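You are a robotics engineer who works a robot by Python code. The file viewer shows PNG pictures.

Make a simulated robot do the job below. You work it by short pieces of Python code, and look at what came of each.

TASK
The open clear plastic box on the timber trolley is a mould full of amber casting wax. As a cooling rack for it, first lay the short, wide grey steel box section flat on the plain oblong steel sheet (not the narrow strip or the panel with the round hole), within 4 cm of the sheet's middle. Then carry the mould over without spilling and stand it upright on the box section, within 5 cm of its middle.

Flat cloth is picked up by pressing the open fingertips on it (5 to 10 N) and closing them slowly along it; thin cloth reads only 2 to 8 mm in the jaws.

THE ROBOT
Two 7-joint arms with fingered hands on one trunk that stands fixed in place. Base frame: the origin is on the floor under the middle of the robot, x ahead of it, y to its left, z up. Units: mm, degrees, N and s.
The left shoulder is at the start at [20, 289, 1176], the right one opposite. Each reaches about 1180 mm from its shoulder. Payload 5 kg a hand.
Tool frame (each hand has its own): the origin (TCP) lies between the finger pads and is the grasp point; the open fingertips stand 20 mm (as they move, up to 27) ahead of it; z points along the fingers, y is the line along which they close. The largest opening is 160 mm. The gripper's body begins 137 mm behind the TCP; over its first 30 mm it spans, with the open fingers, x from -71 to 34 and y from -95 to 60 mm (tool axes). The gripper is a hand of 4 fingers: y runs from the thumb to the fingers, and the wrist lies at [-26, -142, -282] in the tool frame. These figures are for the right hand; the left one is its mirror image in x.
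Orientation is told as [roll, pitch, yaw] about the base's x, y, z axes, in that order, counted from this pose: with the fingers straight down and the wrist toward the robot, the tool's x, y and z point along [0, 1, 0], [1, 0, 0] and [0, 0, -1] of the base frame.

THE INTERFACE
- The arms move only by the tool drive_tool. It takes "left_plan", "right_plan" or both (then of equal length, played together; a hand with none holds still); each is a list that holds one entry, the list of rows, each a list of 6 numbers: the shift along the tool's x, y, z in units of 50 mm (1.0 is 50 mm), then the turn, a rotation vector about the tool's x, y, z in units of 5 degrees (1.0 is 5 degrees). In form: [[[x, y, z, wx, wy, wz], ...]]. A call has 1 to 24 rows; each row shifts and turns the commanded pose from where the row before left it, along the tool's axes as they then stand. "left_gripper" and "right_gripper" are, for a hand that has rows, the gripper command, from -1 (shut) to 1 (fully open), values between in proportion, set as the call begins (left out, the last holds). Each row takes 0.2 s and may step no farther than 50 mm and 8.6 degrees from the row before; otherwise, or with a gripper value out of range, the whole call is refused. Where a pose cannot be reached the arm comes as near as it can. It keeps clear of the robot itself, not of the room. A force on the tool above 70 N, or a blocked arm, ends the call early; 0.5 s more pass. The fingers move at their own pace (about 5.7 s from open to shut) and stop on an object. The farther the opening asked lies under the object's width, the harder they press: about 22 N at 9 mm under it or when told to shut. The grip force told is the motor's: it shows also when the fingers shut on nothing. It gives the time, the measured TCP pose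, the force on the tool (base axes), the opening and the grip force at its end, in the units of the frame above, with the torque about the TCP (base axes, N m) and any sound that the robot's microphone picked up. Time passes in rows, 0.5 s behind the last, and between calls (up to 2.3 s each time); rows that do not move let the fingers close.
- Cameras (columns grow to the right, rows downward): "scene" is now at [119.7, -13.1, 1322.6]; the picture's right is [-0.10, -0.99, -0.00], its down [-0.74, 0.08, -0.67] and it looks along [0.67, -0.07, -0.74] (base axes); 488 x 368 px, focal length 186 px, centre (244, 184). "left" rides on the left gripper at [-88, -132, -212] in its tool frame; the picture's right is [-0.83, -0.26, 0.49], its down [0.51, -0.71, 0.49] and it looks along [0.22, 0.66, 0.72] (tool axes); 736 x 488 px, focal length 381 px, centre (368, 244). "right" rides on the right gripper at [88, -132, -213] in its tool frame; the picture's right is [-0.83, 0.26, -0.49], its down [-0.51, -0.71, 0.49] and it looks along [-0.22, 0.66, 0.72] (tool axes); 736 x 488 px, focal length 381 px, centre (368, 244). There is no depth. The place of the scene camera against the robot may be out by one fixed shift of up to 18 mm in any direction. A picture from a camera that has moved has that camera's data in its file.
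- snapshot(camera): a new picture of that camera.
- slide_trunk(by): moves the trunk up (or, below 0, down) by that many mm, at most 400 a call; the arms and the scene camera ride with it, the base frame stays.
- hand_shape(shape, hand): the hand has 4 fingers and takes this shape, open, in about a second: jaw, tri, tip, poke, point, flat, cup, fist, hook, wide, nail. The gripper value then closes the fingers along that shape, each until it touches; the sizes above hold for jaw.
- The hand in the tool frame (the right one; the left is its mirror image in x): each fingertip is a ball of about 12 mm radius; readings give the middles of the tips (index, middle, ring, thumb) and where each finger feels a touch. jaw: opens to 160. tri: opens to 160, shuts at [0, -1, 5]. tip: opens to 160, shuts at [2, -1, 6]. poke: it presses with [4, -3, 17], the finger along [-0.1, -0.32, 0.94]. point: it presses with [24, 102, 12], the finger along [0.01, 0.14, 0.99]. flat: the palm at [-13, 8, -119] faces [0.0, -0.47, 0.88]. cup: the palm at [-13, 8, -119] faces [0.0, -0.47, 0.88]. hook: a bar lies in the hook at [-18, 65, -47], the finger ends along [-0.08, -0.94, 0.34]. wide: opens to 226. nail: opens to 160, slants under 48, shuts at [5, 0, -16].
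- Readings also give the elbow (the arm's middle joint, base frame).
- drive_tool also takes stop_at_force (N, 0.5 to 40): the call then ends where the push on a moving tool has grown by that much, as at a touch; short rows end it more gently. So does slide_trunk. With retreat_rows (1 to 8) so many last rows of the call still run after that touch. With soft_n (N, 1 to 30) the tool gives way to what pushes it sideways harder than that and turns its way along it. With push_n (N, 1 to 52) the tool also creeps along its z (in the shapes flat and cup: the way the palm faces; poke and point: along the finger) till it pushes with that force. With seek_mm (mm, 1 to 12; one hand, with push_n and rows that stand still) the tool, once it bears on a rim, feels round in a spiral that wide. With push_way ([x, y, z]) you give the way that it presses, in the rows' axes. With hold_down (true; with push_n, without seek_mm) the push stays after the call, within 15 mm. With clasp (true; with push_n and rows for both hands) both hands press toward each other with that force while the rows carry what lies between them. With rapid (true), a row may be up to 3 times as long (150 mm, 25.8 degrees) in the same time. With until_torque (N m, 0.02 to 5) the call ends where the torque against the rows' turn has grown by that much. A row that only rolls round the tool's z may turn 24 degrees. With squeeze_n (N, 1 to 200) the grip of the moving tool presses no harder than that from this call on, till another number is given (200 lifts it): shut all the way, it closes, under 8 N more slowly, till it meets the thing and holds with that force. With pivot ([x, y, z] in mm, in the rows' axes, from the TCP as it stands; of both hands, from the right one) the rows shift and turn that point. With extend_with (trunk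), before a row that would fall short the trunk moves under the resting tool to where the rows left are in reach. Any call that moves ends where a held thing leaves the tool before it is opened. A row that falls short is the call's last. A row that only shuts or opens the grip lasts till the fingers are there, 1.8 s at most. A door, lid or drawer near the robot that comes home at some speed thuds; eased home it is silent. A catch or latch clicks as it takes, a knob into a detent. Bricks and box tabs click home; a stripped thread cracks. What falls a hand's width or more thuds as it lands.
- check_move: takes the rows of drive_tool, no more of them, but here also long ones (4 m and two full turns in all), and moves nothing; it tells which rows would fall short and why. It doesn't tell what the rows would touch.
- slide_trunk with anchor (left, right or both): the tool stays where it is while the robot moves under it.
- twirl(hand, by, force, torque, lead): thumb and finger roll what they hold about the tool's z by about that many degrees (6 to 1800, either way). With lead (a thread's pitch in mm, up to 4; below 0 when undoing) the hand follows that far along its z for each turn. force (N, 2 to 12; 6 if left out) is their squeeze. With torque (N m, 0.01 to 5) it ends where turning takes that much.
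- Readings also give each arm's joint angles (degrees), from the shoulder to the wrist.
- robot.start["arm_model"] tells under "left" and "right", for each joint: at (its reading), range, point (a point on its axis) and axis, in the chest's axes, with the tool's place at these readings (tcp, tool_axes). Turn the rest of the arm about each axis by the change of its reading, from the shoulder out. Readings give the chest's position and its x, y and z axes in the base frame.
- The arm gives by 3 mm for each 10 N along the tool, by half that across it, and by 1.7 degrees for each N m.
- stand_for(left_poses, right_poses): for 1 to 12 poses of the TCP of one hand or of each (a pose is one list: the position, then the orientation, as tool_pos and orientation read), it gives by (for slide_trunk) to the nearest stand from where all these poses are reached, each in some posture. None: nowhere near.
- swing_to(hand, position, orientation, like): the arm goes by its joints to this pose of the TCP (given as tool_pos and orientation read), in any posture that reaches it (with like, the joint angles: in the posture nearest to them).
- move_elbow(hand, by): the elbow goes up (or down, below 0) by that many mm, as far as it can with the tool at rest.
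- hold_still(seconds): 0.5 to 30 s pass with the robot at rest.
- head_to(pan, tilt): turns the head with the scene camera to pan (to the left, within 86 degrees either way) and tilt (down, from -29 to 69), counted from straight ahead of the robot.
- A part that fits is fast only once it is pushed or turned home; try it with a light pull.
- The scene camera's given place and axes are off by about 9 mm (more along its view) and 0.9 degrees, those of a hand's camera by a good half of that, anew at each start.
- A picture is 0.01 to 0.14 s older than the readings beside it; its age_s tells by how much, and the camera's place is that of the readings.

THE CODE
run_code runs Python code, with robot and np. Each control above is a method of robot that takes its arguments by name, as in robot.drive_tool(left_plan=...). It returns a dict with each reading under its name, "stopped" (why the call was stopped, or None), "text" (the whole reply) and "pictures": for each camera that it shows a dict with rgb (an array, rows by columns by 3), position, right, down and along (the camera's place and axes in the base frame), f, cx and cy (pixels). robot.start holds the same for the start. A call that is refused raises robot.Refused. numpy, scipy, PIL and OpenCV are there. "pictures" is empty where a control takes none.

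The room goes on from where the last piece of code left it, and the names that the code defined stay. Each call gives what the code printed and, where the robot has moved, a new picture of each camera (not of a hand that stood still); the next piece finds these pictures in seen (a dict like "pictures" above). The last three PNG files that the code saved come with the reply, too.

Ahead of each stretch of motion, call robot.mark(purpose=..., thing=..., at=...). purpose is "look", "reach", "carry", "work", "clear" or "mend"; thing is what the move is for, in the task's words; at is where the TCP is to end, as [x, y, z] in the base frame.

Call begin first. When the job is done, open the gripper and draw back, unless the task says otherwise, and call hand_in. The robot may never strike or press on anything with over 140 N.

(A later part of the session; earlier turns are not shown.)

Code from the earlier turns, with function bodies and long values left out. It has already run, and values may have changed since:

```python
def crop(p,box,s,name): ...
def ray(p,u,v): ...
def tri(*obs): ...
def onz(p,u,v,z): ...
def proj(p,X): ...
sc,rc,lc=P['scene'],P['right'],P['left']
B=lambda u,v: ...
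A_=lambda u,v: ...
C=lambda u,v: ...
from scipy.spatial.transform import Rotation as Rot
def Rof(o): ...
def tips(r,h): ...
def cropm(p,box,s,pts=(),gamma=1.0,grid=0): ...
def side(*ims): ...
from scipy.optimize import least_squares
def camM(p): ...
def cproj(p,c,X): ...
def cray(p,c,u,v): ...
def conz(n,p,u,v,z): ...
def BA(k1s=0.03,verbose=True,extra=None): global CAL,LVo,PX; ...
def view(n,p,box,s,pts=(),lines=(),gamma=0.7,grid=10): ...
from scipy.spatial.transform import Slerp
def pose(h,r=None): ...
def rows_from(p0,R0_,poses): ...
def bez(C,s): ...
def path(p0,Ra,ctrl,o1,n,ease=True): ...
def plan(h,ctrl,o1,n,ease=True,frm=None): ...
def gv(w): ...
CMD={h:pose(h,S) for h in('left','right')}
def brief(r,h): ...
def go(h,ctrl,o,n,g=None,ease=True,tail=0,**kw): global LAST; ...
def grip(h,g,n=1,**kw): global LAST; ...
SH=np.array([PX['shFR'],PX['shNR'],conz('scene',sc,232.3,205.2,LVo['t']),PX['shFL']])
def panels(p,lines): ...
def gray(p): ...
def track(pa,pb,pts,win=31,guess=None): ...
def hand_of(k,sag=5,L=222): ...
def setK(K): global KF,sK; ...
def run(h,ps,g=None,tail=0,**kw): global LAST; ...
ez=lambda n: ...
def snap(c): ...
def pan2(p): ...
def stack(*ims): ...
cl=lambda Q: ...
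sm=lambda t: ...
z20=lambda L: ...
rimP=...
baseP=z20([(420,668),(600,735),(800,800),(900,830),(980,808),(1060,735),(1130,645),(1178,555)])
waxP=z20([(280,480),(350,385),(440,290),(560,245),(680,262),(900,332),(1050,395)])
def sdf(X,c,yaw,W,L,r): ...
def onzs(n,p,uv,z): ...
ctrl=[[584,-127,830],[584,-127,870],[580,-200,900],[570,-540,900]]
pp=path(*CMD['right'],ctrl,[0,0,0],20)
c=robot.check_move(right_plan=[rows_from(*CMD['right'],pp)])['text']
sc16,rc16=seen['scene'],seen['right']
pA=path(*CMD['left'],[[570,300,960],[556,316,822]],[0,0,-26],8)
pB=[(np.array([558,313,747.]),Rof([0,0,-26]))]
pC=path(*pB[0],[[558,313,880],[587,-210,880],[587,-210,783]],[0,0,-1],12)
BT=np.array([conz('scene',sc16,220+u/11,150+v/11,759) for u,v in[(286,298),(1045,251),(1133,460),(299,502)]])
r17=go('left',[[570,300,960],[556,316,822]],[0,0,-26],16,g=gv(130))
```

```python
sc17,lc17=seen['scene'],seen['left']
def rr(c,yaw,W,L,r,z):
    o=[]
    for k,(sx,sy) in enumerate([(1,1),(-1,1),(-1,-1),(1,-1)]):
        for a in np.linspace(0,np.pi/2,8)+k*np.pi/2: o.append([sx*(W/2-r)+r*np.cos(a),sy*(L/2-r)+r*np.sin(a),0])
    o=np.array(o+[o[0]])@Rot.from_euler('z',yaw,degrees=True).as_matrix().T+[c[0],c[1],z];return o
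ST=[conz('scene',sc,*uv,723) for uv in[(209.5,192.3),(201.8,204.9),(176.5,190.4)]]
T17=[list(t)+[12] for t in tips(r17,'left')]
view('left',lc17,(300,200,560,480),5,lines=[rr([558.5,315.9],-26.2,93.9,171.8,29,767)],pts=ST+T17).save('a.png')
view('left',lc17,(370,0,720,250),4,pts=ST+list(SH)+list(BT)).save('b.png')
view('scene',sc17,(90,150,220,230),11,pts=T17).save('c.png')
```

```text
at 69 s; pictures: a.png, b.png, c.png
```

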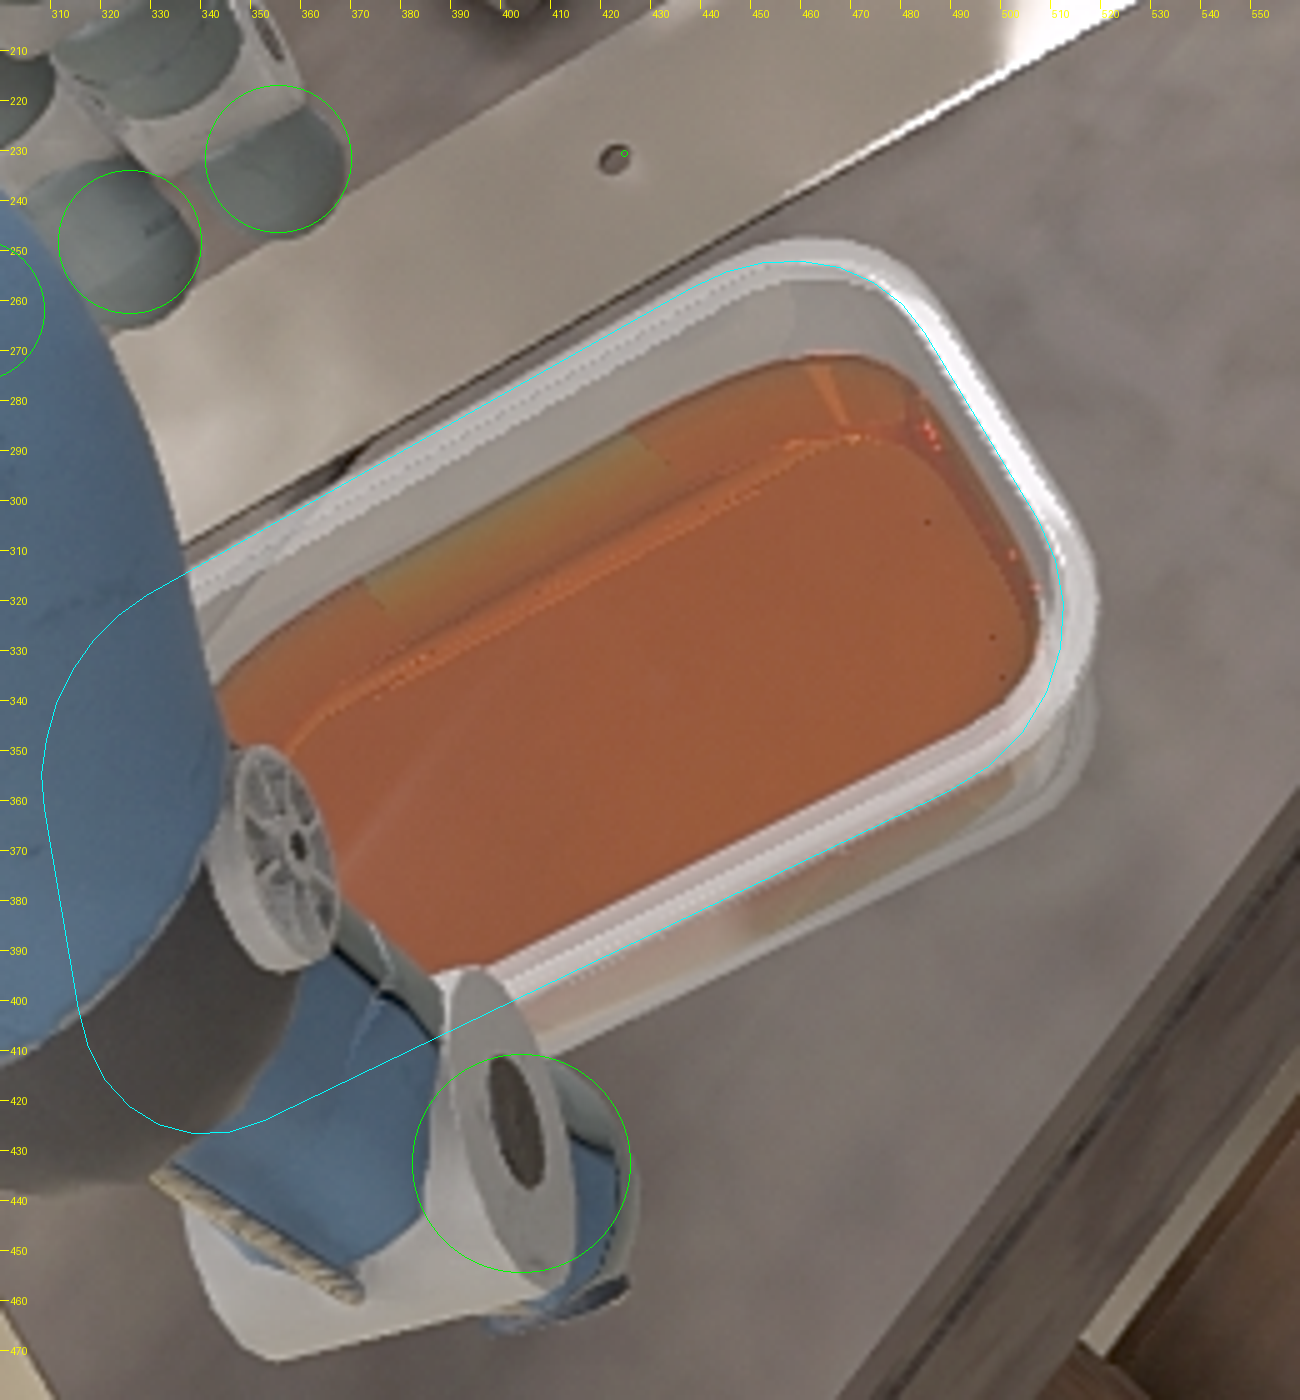

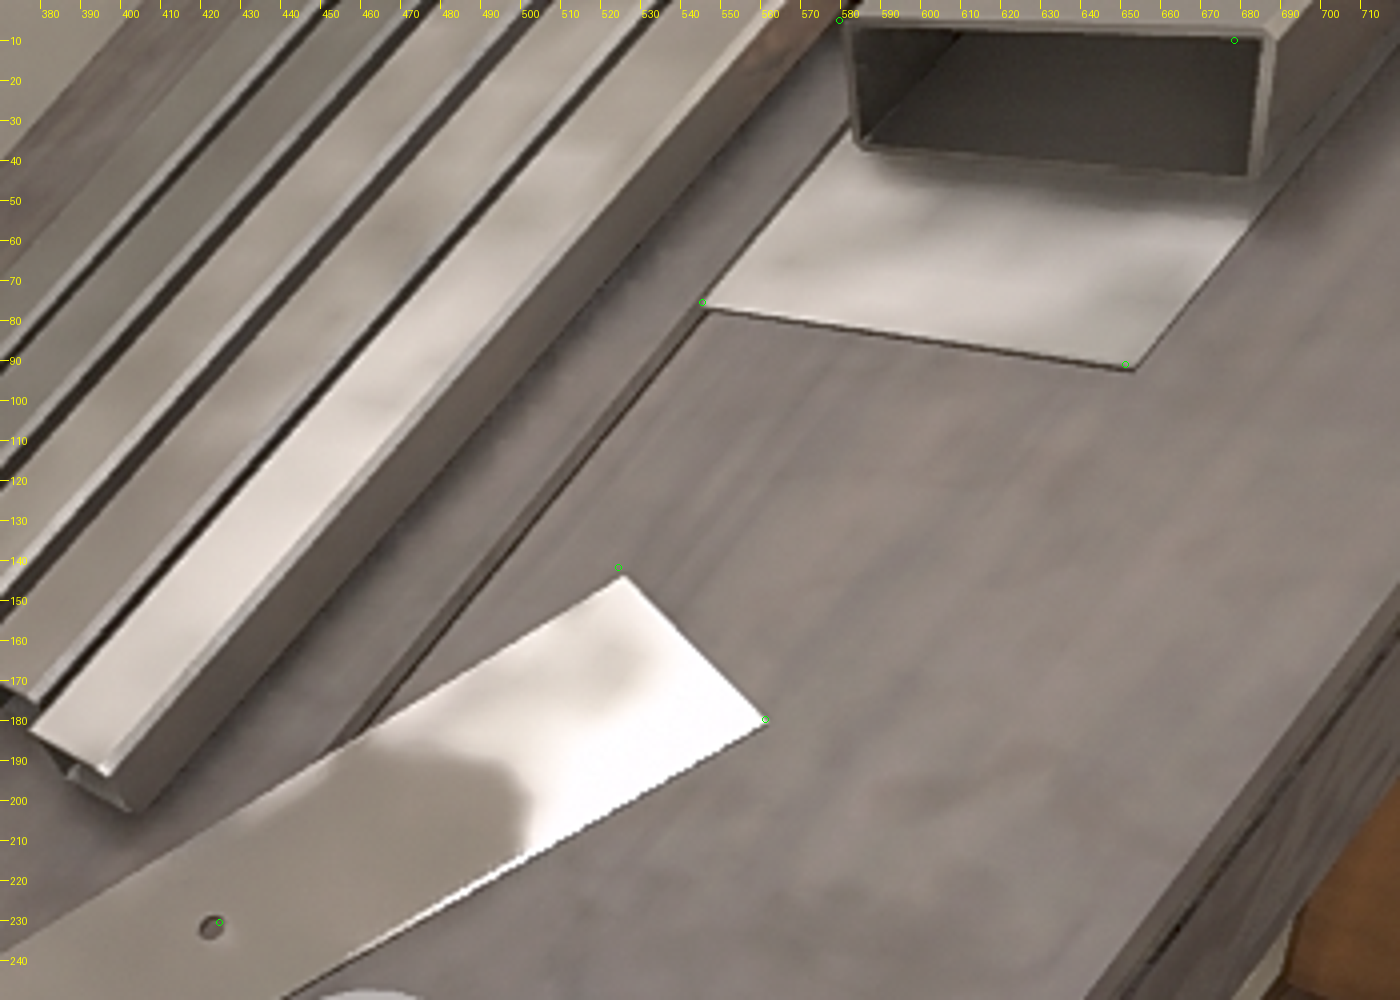

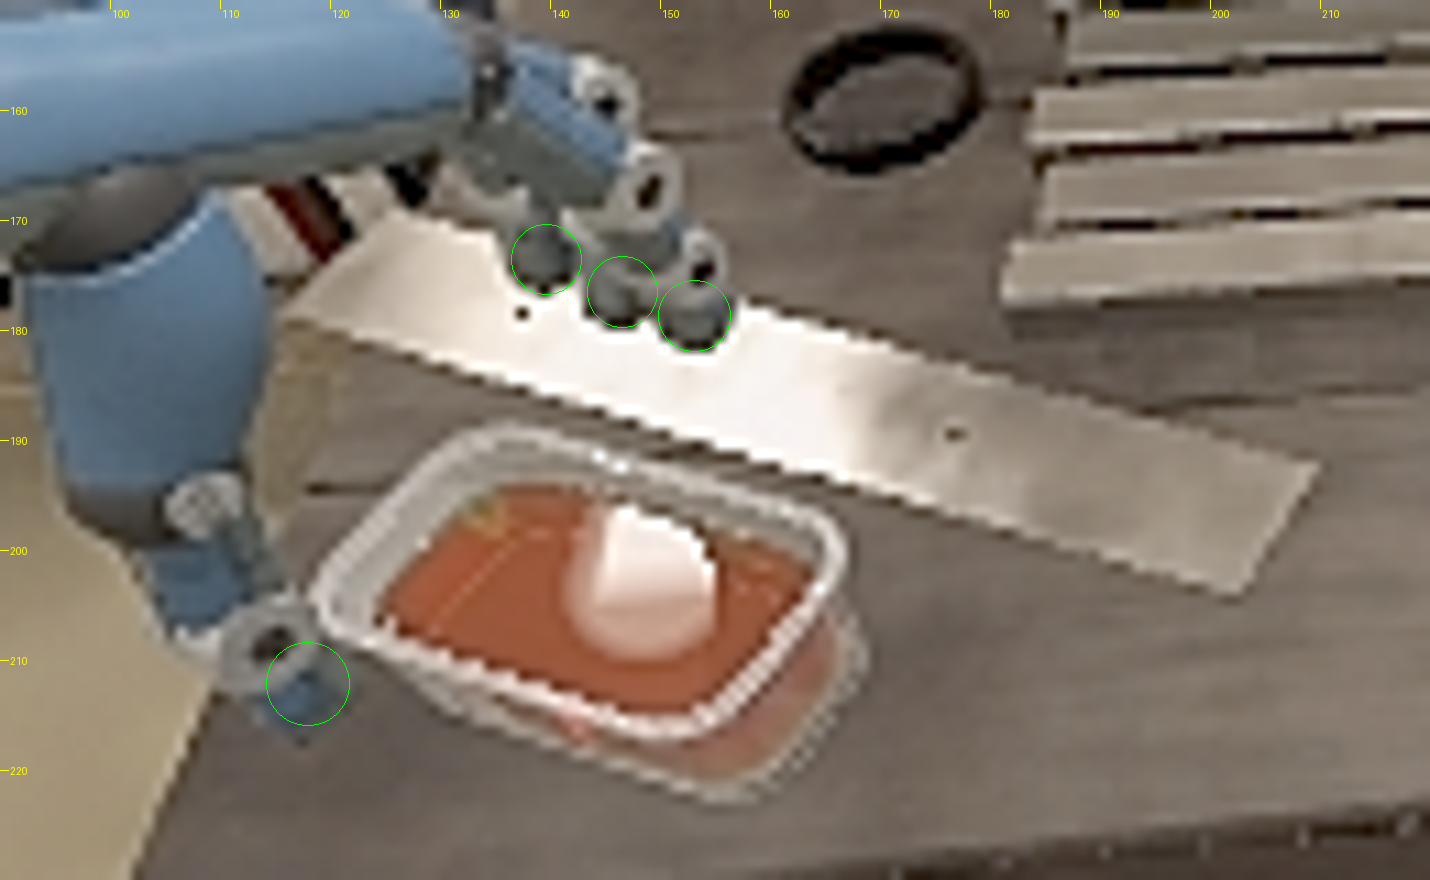

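```python
z5=lambda L:[(300+u/5,200+v/5) for u,v in L]
rimL=z5([(190,570),(400,449),(600,330),(740,252),(815,237),(890,255),(935,295),(1010,415),(1080,530),(1099,600),(1080,685),(1030,745),(950,788),(750,884),(530,995)])
baseL=z5([(1098,715),(1080,785),(1030,828),(800,940),(570,1052)])
waxL=z5([(225,680),(360,580),(600,440),(760,365),(830,353),(900,372)])
def f(x):
    c,yaw,W,L,r,tp,rb,hw,h=x[:2],*x[2:]
    return np.r_[0.5*sdf(onzs('scene',sc,rimP,722+h),c,yaw,W+1,L+1,r),0.5*sdf(onzs('scene',sc,baseP,723),c,yaw,W-2*tp,L-2*tp,rb),0.5*sdf(onzs('scene',sc,waxP,722+hw),c,yaw,W-15,L-15,rb),
      sdf(onzs('left',lc17,rimL,722+h),c,yaw,W,L,r),sdf(onzs('left',lc17,baseL,723),c,yaw,W-2*tp,L-2*tp,rb),sdf(onzs('left',lc17,waxL,722+hw),c,yaw,W-15,L-15,rb)]
s=least_squares(f,[558,316,-26,94,172,28,5,22,25,45]);MO=s.x;print(s.x.round(1),round(s.cost,1))
print('box end',conz('left',lc17,582.5,38.5,725),conz('left',lc17,685.5,45.5,725),conz('left',lc17,580.5,4,759),conz('left',lc17,689,7.5,759))
print('sheet',conz('left',lc17,545.7,76.3,723),conz('left',lc17,653.7,92,723))
```

```text
[551.8 310.9 -25.7  91.8 165.6  25.9   6.8  28.1  34.   53.3] 9.7
box end [636.4 -61.7 725. ] [537.  -60.2 725. ] [641.  -70.8 759. ] [540.2 -65.6 759. ]
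sheet [644.5  -4.5 723. ] [534.9  -2.9 723. ]
at 69 s; pictures: none, as the robot has not moved
```

```python
robot.mark(purpose='reach',thing='mould (clear plastic box of wax)',at=[551,309,755])
r18=go('left',[[551.5,309,805],[551.5,309,795],[551.5,309,755]],[0,0,-25.7],8)
lc18=snap('left')
view('left',lc18,(250,130,650,488),3,lines=[rr(MO[:2],MO[2],MO[3],MO[4],MO[5],775.3)],grid=20).save('a.png')
if not r18['stopped'] and 'left_touch' not in r18 and np.linalg.norm(r18['left_ft_force'])<2:
    r19=grip('left',-1,n=8,squeeze_n=14)
```

```text
t 70.6 stopped None
  left_tool_pos: [549.9, 308.7, 756.7]
  left_orientation: [0.0, 0.0, -26.0]
  left_ft_force: [0.4, -0.1, 0.6]
  left_wrist_torque: [0.02, 0.02, 0.02]
  left_gripper_width: 128.7
  left_grip_force: 0.0
  left_shape: jaw
  left_fingertips: [[-10.7, 76.7, 6.6], [18.6, 77.6, 5.7], [47.8, 78.4, 0.6], [-0.5, -79.6, 3.2]]
  left_joint angles: [126.8, 57.8, 23.4, 127.7, 37.4, 28.0, -107.7]
  left_elbow: [236.6, 660.0, 1300.4]
  left joints allow a turn about the tool's z of: [210.0, -330.0]
  trunk travel left (down, up): [-176.0, 514.0]
  chest position: [6.0, 0.3, 1174.2]
t 74.7 stopped None
  left_tool_pos: [549.7, 308.8, 756.8]
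  left_orientation: [0.0, 0.1, -26.0]
  left_ft_force: [1.0, 0.7, 0.7]
  left_mean force: [0.45, 0.13, 0.1]
  left_wrist_torque: [0.05, 0.01, -0.08]
  left_gripper_width: 72.2
  left_grip_force: 13.9
  left_shape: jaw
  left_fingertips: [[-10.5, 48.8, 5.6], [18.5, 49.6, 5.9], [48.3, 49.2, 0.7], [-0.5, -49.6, 5.2]]
  left_touch: [[-10.8, 38.0, 5.9], [18.7, 39.2, 5.5], [47.9, 38.7, 0.1], [0.0, -40.2, -0.7]]
  left_joint angles: [126.9, 57.8, 23.3, 127.8, 37.4, 28.0, -107.7]
  left_elbow: [236.6, 660.0, 1300.4]
  left joints allow a turn about the tool's z of: [210.0, -330.0]
  trunk travel left (down, up): [-176.0, 514.0]
  chest position: [6.0, 0.3, 1174.2]
at 75 s; pictures: scene, left, a.png
```

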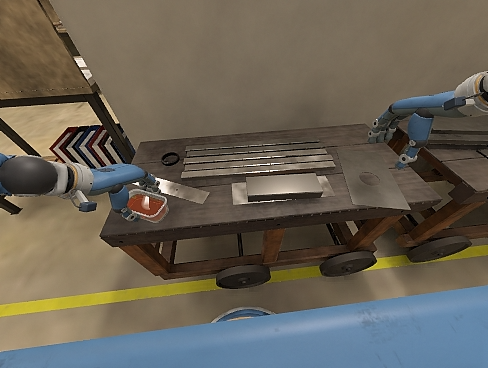

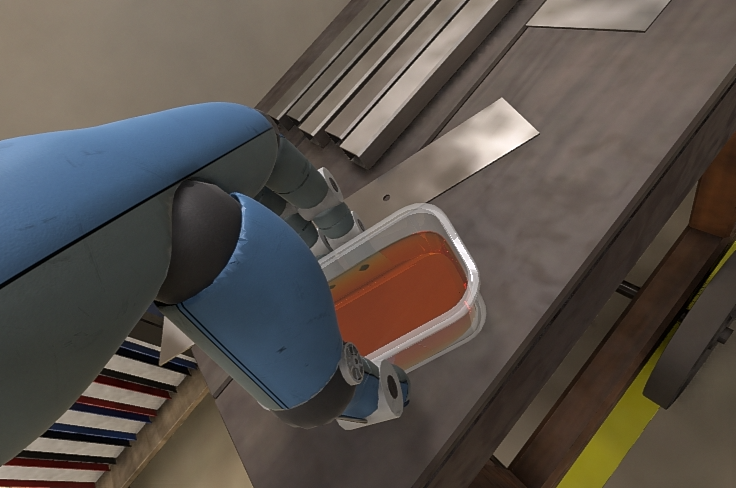

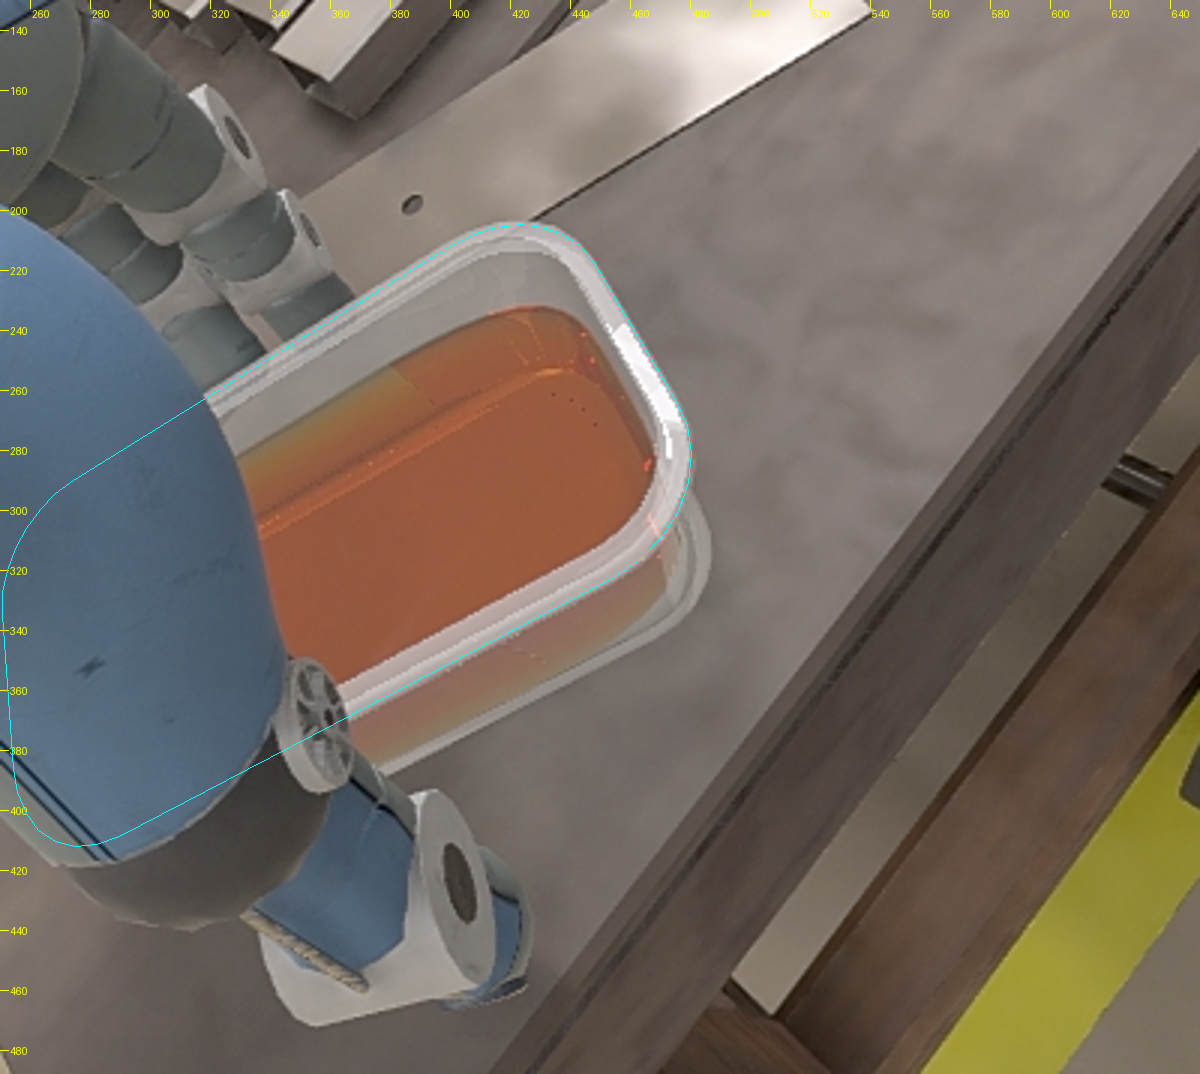

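```python
lc19=seen['left']
def mj_path(h,ctrl,o1,n):
    p0,Ra=CMD[h];C=[p0]+list(ctrl);ss=np.linspace(0,1,400);pts=np.array([bez(C,s) for s in ss])
    L=np.r_[0,np.cumsum(np.linalg.norm(np.diff(pts,axis=0),axis=1)+1e-9)];L/=L[-1]
    sl=Slerp([0,1],Rot.from_matrix([Ra,Rof(o1)]));out=[]
    for i in range(1,n+1):
        t=i/n;e=min(1,t**3*(10-15*t+6*t*t));out.append((bez(C,np.interp(e,L,ss)),sl(e).as_matrix()))
    return out
robot.mark(purpose='carry',thing='mould (clear plastic box of wax)',at=[584,-207,792])
r20=run('left',mj_path('left',[[551.5,309,785]],[0,0,-25.7],9))
lc20=snap('left')
side(view('left',lc19,(290,170,510,430),3,grid=20),view('left',lc20,(290,170,510,430),3,grid=20)).save('a.png')
```

```text
t 76.7 stopped None
  left_tool_pos: [549.0, 309.4, 786.6]
  left_orientation: [0.0, 0.0, -26.0]
  left_ft_force: [0.6, -0.4, -5.9]
  left_wrist_torque: [0.02, -0.01, 0.0]
  left_gripper_width: 71.7
  left_grip_force: 13.7
  left_shape: jaw
  left_fingertips: [[-10.5, 48.8, 5.6], [18.5, 49.6, 5.9], [49.2, 48.2, -0.5], [-1.5, -50.6, 5.0]]
  left_touch: [[-11.6, 39.3, 5.6], [18.4, 38.1, 5.6], [47.6, 37.7, -1.1], [0.0, -40.7, -2.0]]
  left_joint angles: [133.1, 56.8, 20.4, 129.1, 42.8, 27.2, -110.2]
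  left_elbow: [226.4, 658.4, 1325.4]
  left joints allow a turn about the tool's z of: [210.0, -330.0]
  trunk travel left (down, up): [-176.0, 514.0]
  chest position: [7.2, -0.4, 1172.8]
at 77 s; pictures: scene, left, a.png
```

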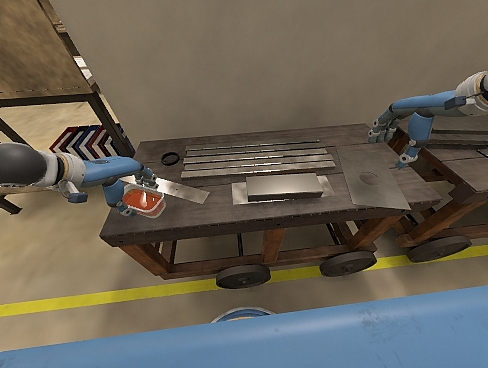

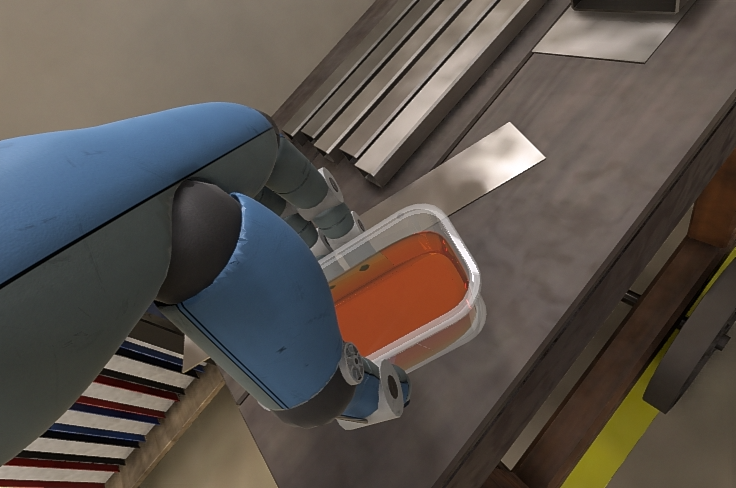

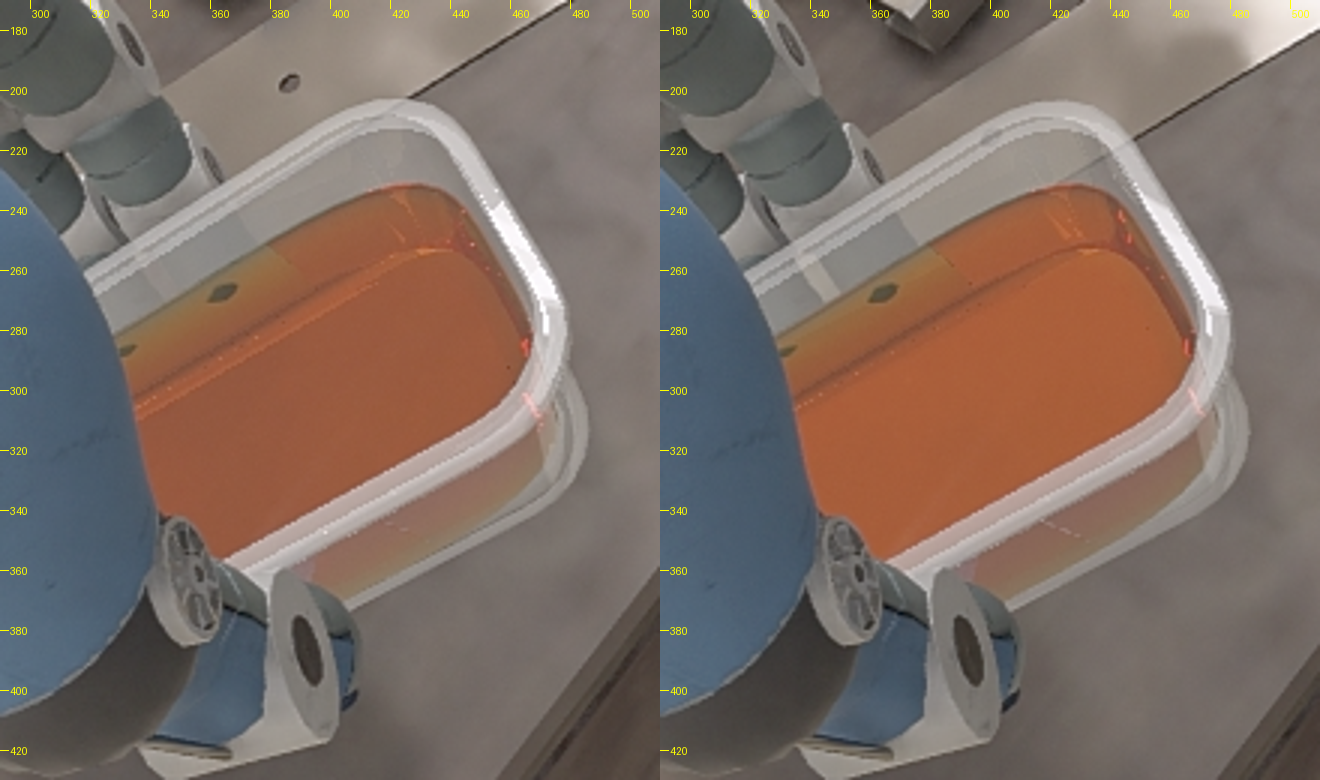

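```python
pp=mj_path('left',[[556,250,850],[584,-110,845],[584,-207,814]],[0,0,-3],24)
print([p[0].round().tolist() for p in pp[::2]])
c=robot.check_move(left_plan=[rows_from(*CMD['left'],pp)])['text'];print(c)
if c.startswith('every'):
    r21=run('left',pp)
    lc21=snap('left');sc21=snap('scene');rc21=snap('right')
    side(view('left',lc20,(290,170,510,430),3,grid=20),view('left',lc21,(290,170,510,430),3,grid=20)).save('a.png')
    view('scene',sc21,(220,140,350,215),10).save('b.png')
```

```text
[[552.0, 309.0, 785.0], [552.0, 303.0, 791.0], [554.0, 281.0, 803.0], [557.0, 237.0, 817.0], [562.0, 173.0, 828.0], [567.0, 96.0, 834.0], [573.0, 14.0, 836.0], [578.0, -64.0, 834.0], [581.0, -128.0, 828.0], [583.0, -174.0, 822.0], [584.0, -199.0, 816.0], [584.0, -207.0, 814.0]]
every row is in reach
left fingertips at the last pose, as now bent (base frame): [[630.0, -221.0, 810.0], [631.0, -191.0, 810.0], [632.0, -162.0, 816.0], [531.0, -205.0, 811.0]]
t 82.8 stopped None
  left_tool_pos: [580.0, -205.5, 814.6]
  left_orientation: [-0.3, 0.0, -3.1]
  left_ft_force: [0.3, 0.4, -6.3]
  left_wrist_torque: [-0.04, 0.02, -0.03]
  left_gripper_width: 71.7
  left_grip_force: 14.1
  left_shape: jaw
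  left_fingertips: [[-10.5, 48.8, 5.6], [19.8, 48.7, 6.1], [49.8, 49.1, 0.1], [0.1, -49.5, 4.7]]
  left_touch: [[-11.3, 38.7, 6.1], [18.8, 39.2, 5.6], [47.4, 38.9, -0.3], [0.4, -40.9, -2.5]]
  left_joint angles: [111.1, -9.0, 61.2, 97.7, 68.1, 65.4, -66.8]
  left_elbow: [434.4, 188.2, 1315.8]
  left joints allow a turn about the tool's z of: [60.0, -70.0]
  trunk travel left (down, up): [-176.0, 514.0]
  chest position: [7.6, -5.2, 1173.6]
at 83 s; pictures: scene, left, a.png, b.png
```

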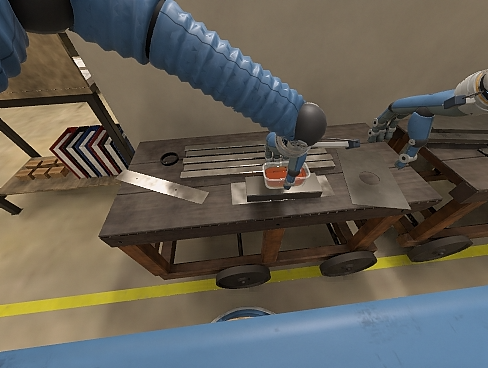

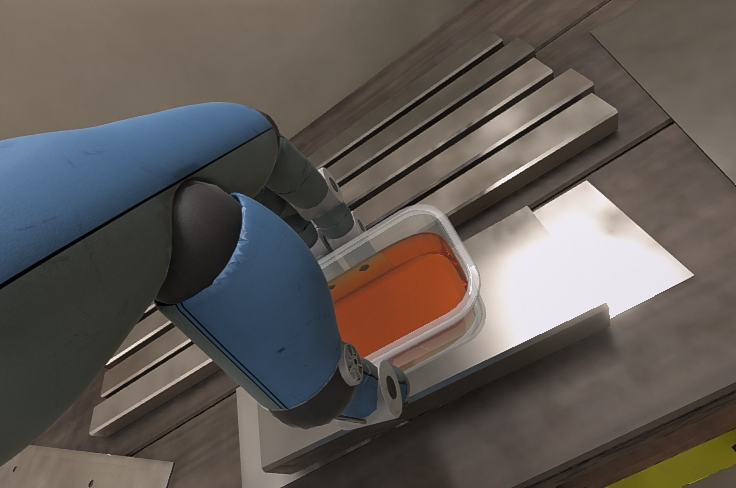

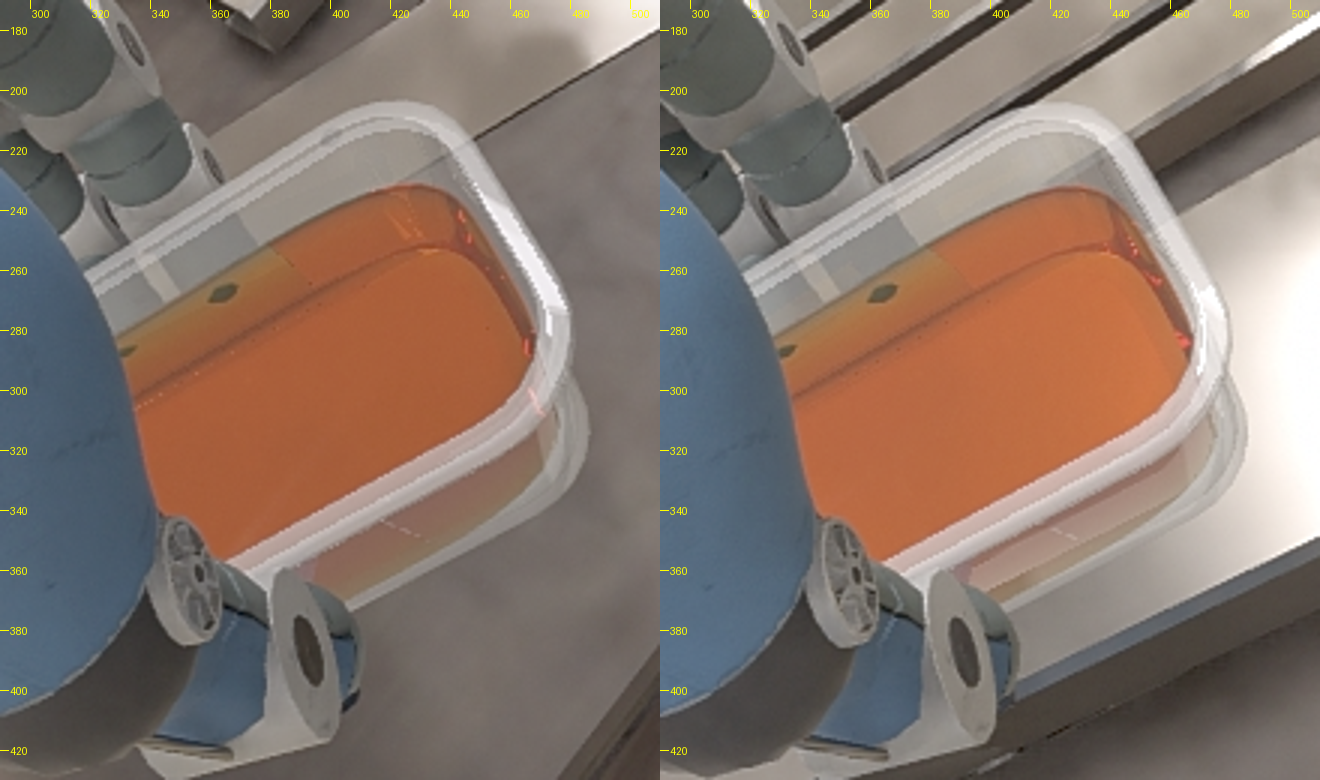

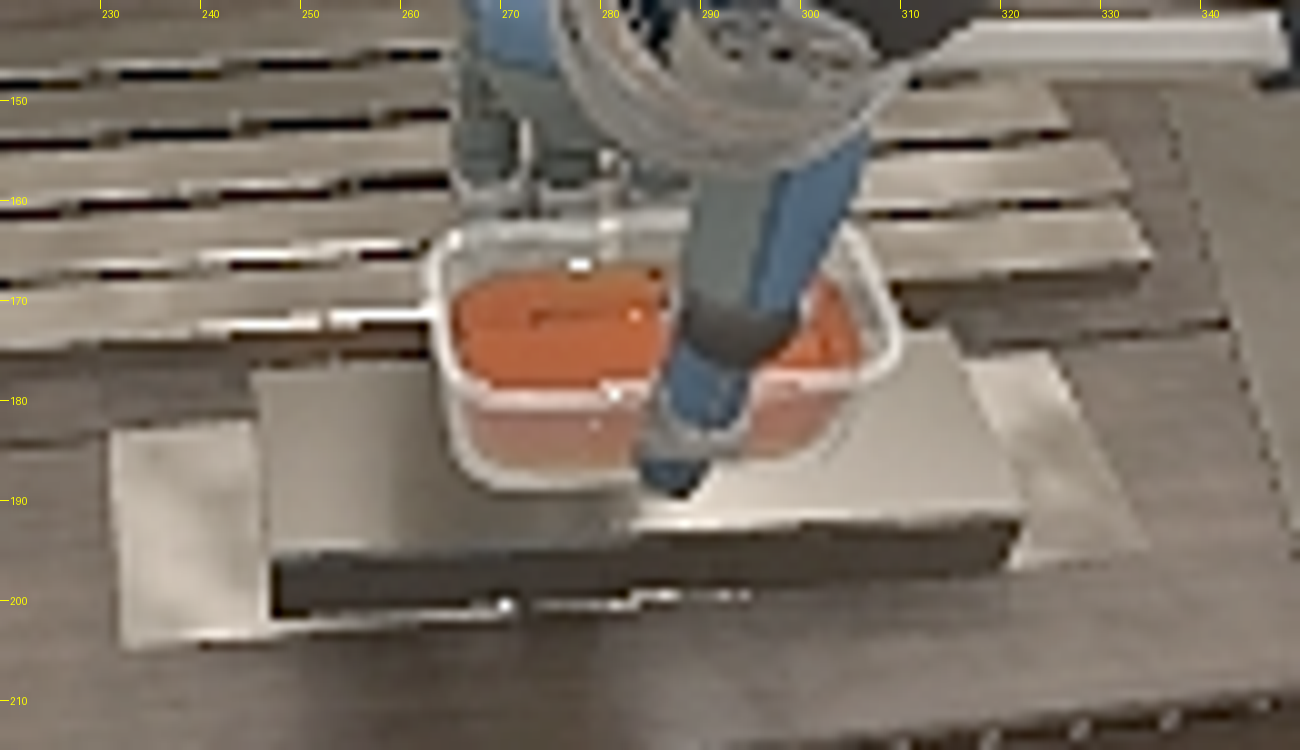

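```python
for z in(758,761):
    print([conz('left',lc21,*uv,z).tolist() for uv in[(527,204.5),(606,303.5),(262,469),(462,241.5),(410,400.5)]])
# mould centre in the tool frame, now in the base frame
p18,R18=pose('left',r18);p21,R21=pose('left',r21)
cm=R18.T@(np.array([MO[0],MO[1],775.3])-p18);print(cm,p21+R21@cm)
view('left',lc21,(220,150,720,488),3,lines=[rr((p21+R21@cm)[:2],-2.8,MO[3],MO[4],MO[5],(p21+R21@cm)[2]),cl(BT)],grid=20).save('a.png')
```

```text
[[627.6, -346.8, 758.0], [530.3, -340.7, 758.0], [545.8, -55.5, 758.0], [630.8, -287.8, 758.0], [536.8, -193.8, 758.0]]
[[625.6, -346.1, 761.0], [529.3, -340.1, 761.0], [544.6, -58.0, 761.0], [628.7, -287.8, 761.0], [535.8, -194.8, 761.0]]
[  2.77791074   0.76176394 -18.6       ] [ 580.91613997 -202.67014116  833.1852    ]
at 83 s; pictures: a.png
```

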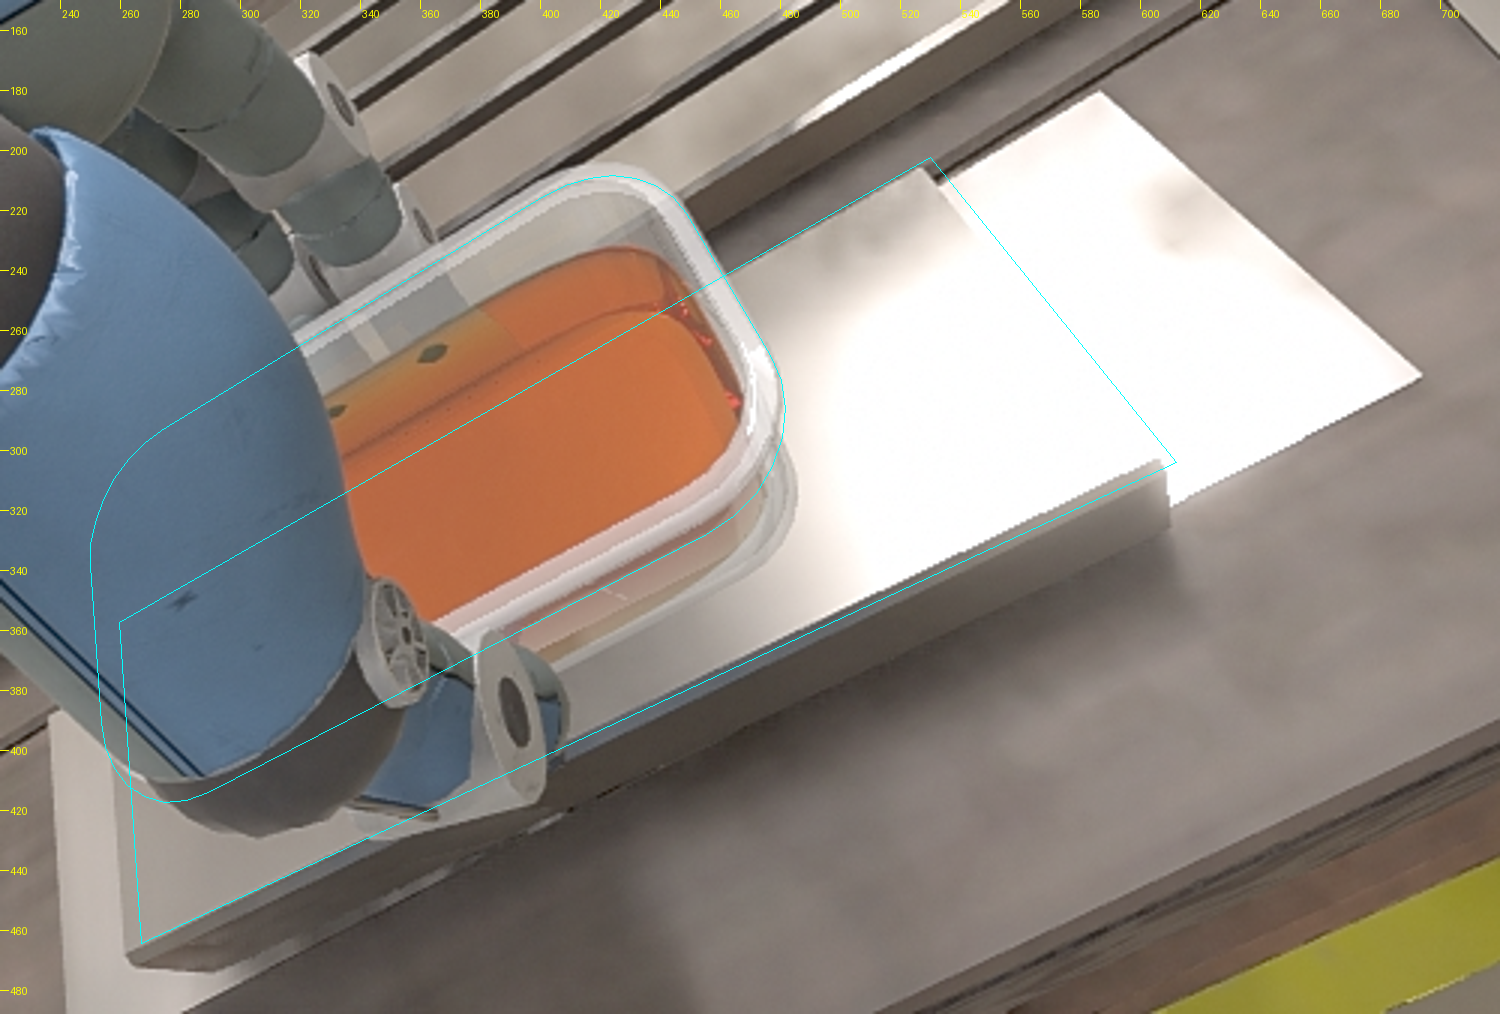

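```python
robot.mark(purpose='carry',thing='mould (clear plastic box of wax)',at=[585,-206,792])
zs=[812,808,804,800.5,798,796,794.5,793,791.5,790,788.5,787]
pp=[(np.array([584+3*min(1,(i+1)/4),-206.5,z]),Rof([0,0,-3])) for i,z in enumerate(zs)]
r22=run('left',pp,stop_at_force=4)
```

```text
t 85.0 stopped stopped in row 8 (left hand): the force on the tool changed by as much as was asked; the commanded pose now lies on the row's line, as far along as the tool got
  left_tool_pos: [583.0, -206.1, 799.9]
  left_orientation: [0.3, 0.1, -3.1]
  left_ft_force: [-0.8, 0.9, -3.3]
  left_wrist_torque: [-0.02, 0.02, 0.04]
  left_gripper_width: 72.1
  left_grip_force: 14.1
  left_shape: jaw
  left_fingertips: [[-11.6, 47.7, 5.6], [19.8, 48.7, 6.1], [49.8, 49.1, 0.1], [0.1, -49.5, 4.7]]
  left_touch: [[-11.5, 39.6, 6.0], [18.4, 39.3, 5.9], [48.3, 38.8, 0.3], [0.3, -39.4, -0.9]]
  left_joint angles: [109.9, -10.0, 60.0, 96.5, 67.3, 64.9, -66.5]
  left_elbow: [435.3, 184.3, 1302.8]
  left joints allow a turn about the tool's z of: [60.0, -60.0]
  trunk travel left (down, up): [-176.0, 514.0]
  chest position: [7.5, -5.3, 1173.5]
  stopped in row 8 (left hand): the force on the tool changed by as much as was asked; the commanded pose now lies on the row's line, as far along as the tool got
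at 85 s; pictures: scene, left
```

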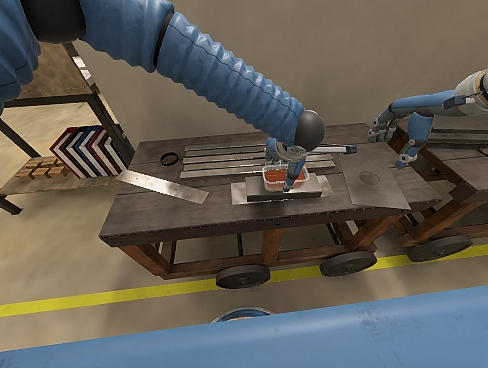

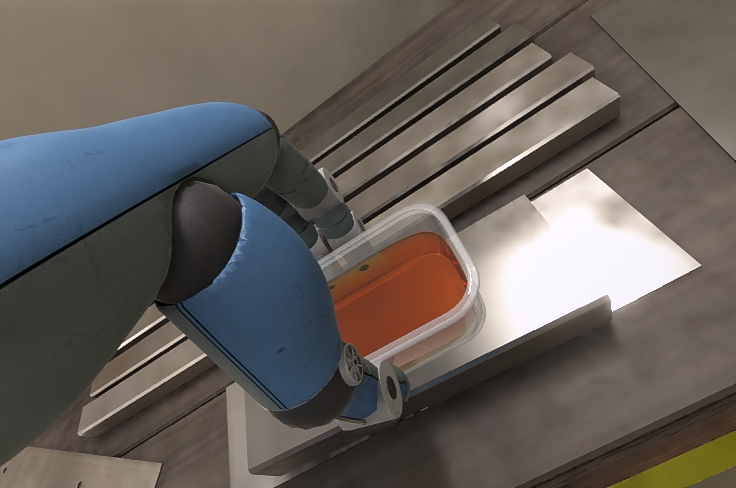

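```python
r23=robot.drive_tool(left_plan=[[[0,0,0.03,0,0,0]]]);brief(r23,'left')
if r23['left_ft_force'][2]>-2:
    robot.mark(purpose='clear',thing='mould (clear plastic box of wax)',at=[570,150,930])
    r24=grip('left',gv(128),n=5)
    CMD['left']=pose('left',r24)
```

```text
t 85.3 stopped None
  left_tool_pos: [583.0, -206.1, 799.9]
  left_orientation: [0.3, 0.1, -3.1]
  left_ft_force: [-1.5, 0.4, -1.7]
  left_wrist_torque: [0.01, 0.0, 0.02]
  left_gripper_width: 72.1
  left_grip_force: 13.8
  left_shape: jaw
  left_fingertips: [[-11.6, 47.7, 5.6], [19.8, 48.7, 6.1], [49.8, 49.1, 0.1], [0.1, -49.5, 4.7]]
  left_touch: [[-11.8, 38.6, 6.7], [18.8, 38.2, 6.3], [47.8, 38.9, -0.4], [0.2, -39.9, -0.8]]
  left_joint angles: [109.9, -10.0, 60.0, 96.5, 67.3, 64.9, -66.5]
  left_elbow: [435.3, 184.3, 1302.8]
  left joints allow a turn about the tool's z of: [60.0, -60.0]
  trunk travel left (down, up): [-176.0, 514.0]
  chest position: [7.5, -5.3, 1173.6]
t 87.5 stopped None
  left_tool_pos: [583.5, -206.1, 796.6]
  left_orientation: [0.4, 0.1, -3.1]
  left_ft_force: [-0.5, -0.3, -0.9]
  left_mean force: [-0.2, -0.01, -0.13]
  left_wrist_torque: [-0.04, 0.02, 0.0]
  left_gripper_width: 128.9
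  left_grip_force: 0.0
  left_shape: jaw
  left_fingertips: [[-11.3, 75.8, 6.8], [19.8, 75.9, 7.0], [49.1, 77.2, 1.0], [0.1, -78.7, 5.3]]
  left_joint angles: [109.7, -10.1, 59.8, 96.4, 67.2, 64.8, -66.5]
  left_elbow: [433.9, 180.7, 1303.4]
  left joints allow a turn about the tool's z of: [60.0, -60.0]
  trunk travel left (down, up): [-176.0, 514.0]
  chest position: [7.3, -5.2, 1173.6]
at 88 s; pictures: scene, left
```

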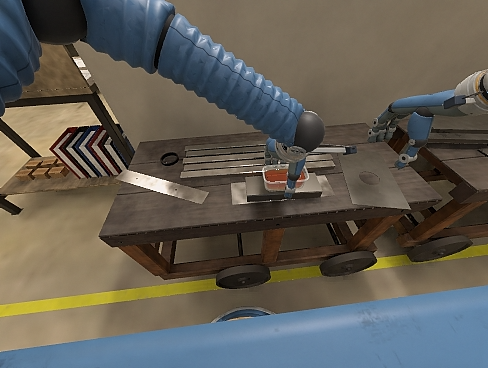

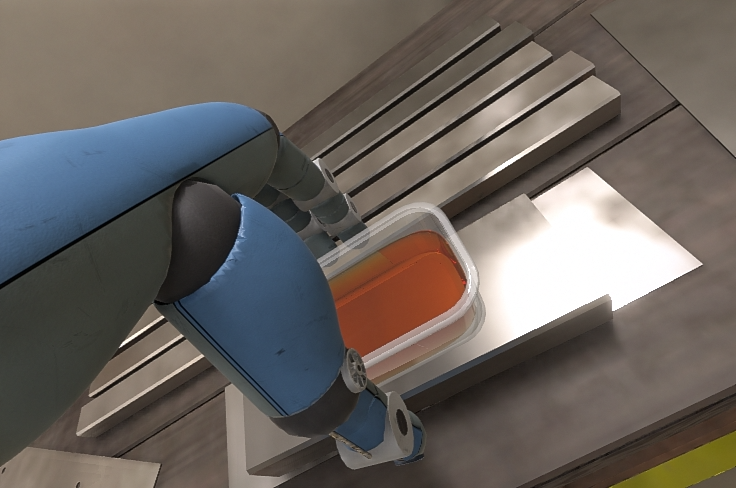

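```python
robot.mark(purpose='clear',thing='mould (clear plastic box of wax)',at=[585,90,950])
pp=path(*CMD['left'],[[584,-206,900],[584,-206,945],[585,-120,950],[585,90,950]],[0,0,-3],17)
print([p[0].round().tolist() for p in pp[:8]])
c=robot.check_move(left_plan=[rows_from(*CMD['left'],pp)])['text'];print(c)
if c.startswith('every'):
    r25=run('left',pp,g=1)
    sc25,lc25,rc25=snap('scene'),snap('left'),snap('right')
    view('scene',sc25,(220,150,350,215),11).save('a.png')
    stack(view('scene',sc,(90,115,450,245),4,grid=50),view('scene',sc25,(90,115,450,245),4,grid=50)).save('b.png')
    side(view('left',lc25,(436,0,736,300),2,grid=50),view('right',rc25,(0,100,300,400),2,grid=50)).save('c.png')
```

```text
[[584.0, -206.0, 800.0], [584.0, -206.0, 810.0], [584.0, -206.0, 827.0], [584.0, -205.0, 849.0], [584.0, -202.0, 876.0], [584.0, -190.0, 905.0], [584.0, -164.0, 927.0], [585.0, -129.0, 939.0]]
every row is in reach
left fingertips at the last pose, as now bent (base frame): [[661.0, 75.0, 942.0], [662.0, 106.0, 942.0], [665.0, 135.0, 947.0], [508.0, 94.0, 943.0]]
t 91.4 stopped None
  left_tool_pos: [585.8, 89.8, 948.1]
  left_orientation: [-0.4, 0.1, -3.1]
  left_ft_force: [0.3, -0.8, -0.4]
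  left_wrist_torque: [0.01, 0.02, -0.01]
  left_gripper_width: 159.1
  left_grip_force: 0.0
  left_shape: jaw
  left_fingertips: [[-10.5, 90.8, 5.7], [19.9, 92.4, 7.0], [48.6, 93.0, 0.9], [0.2, -93.7, 2.4]]
  left_joint angles: [127.3, 31.5, 57.9, 126.5, 69.1, 62.5, -82.3]
  left_elbow: [348.6, 498.0, 1400.2]
  left joints allow a turn about the tool's z of: [50.0, -330.0]
  trunk travel left (down, up): [-176.0, 514.0]
  chest position: [7.9, -2.6, 1174.1]
at 91 s; pictures: scene, left, a.png, b.png, c.png
```

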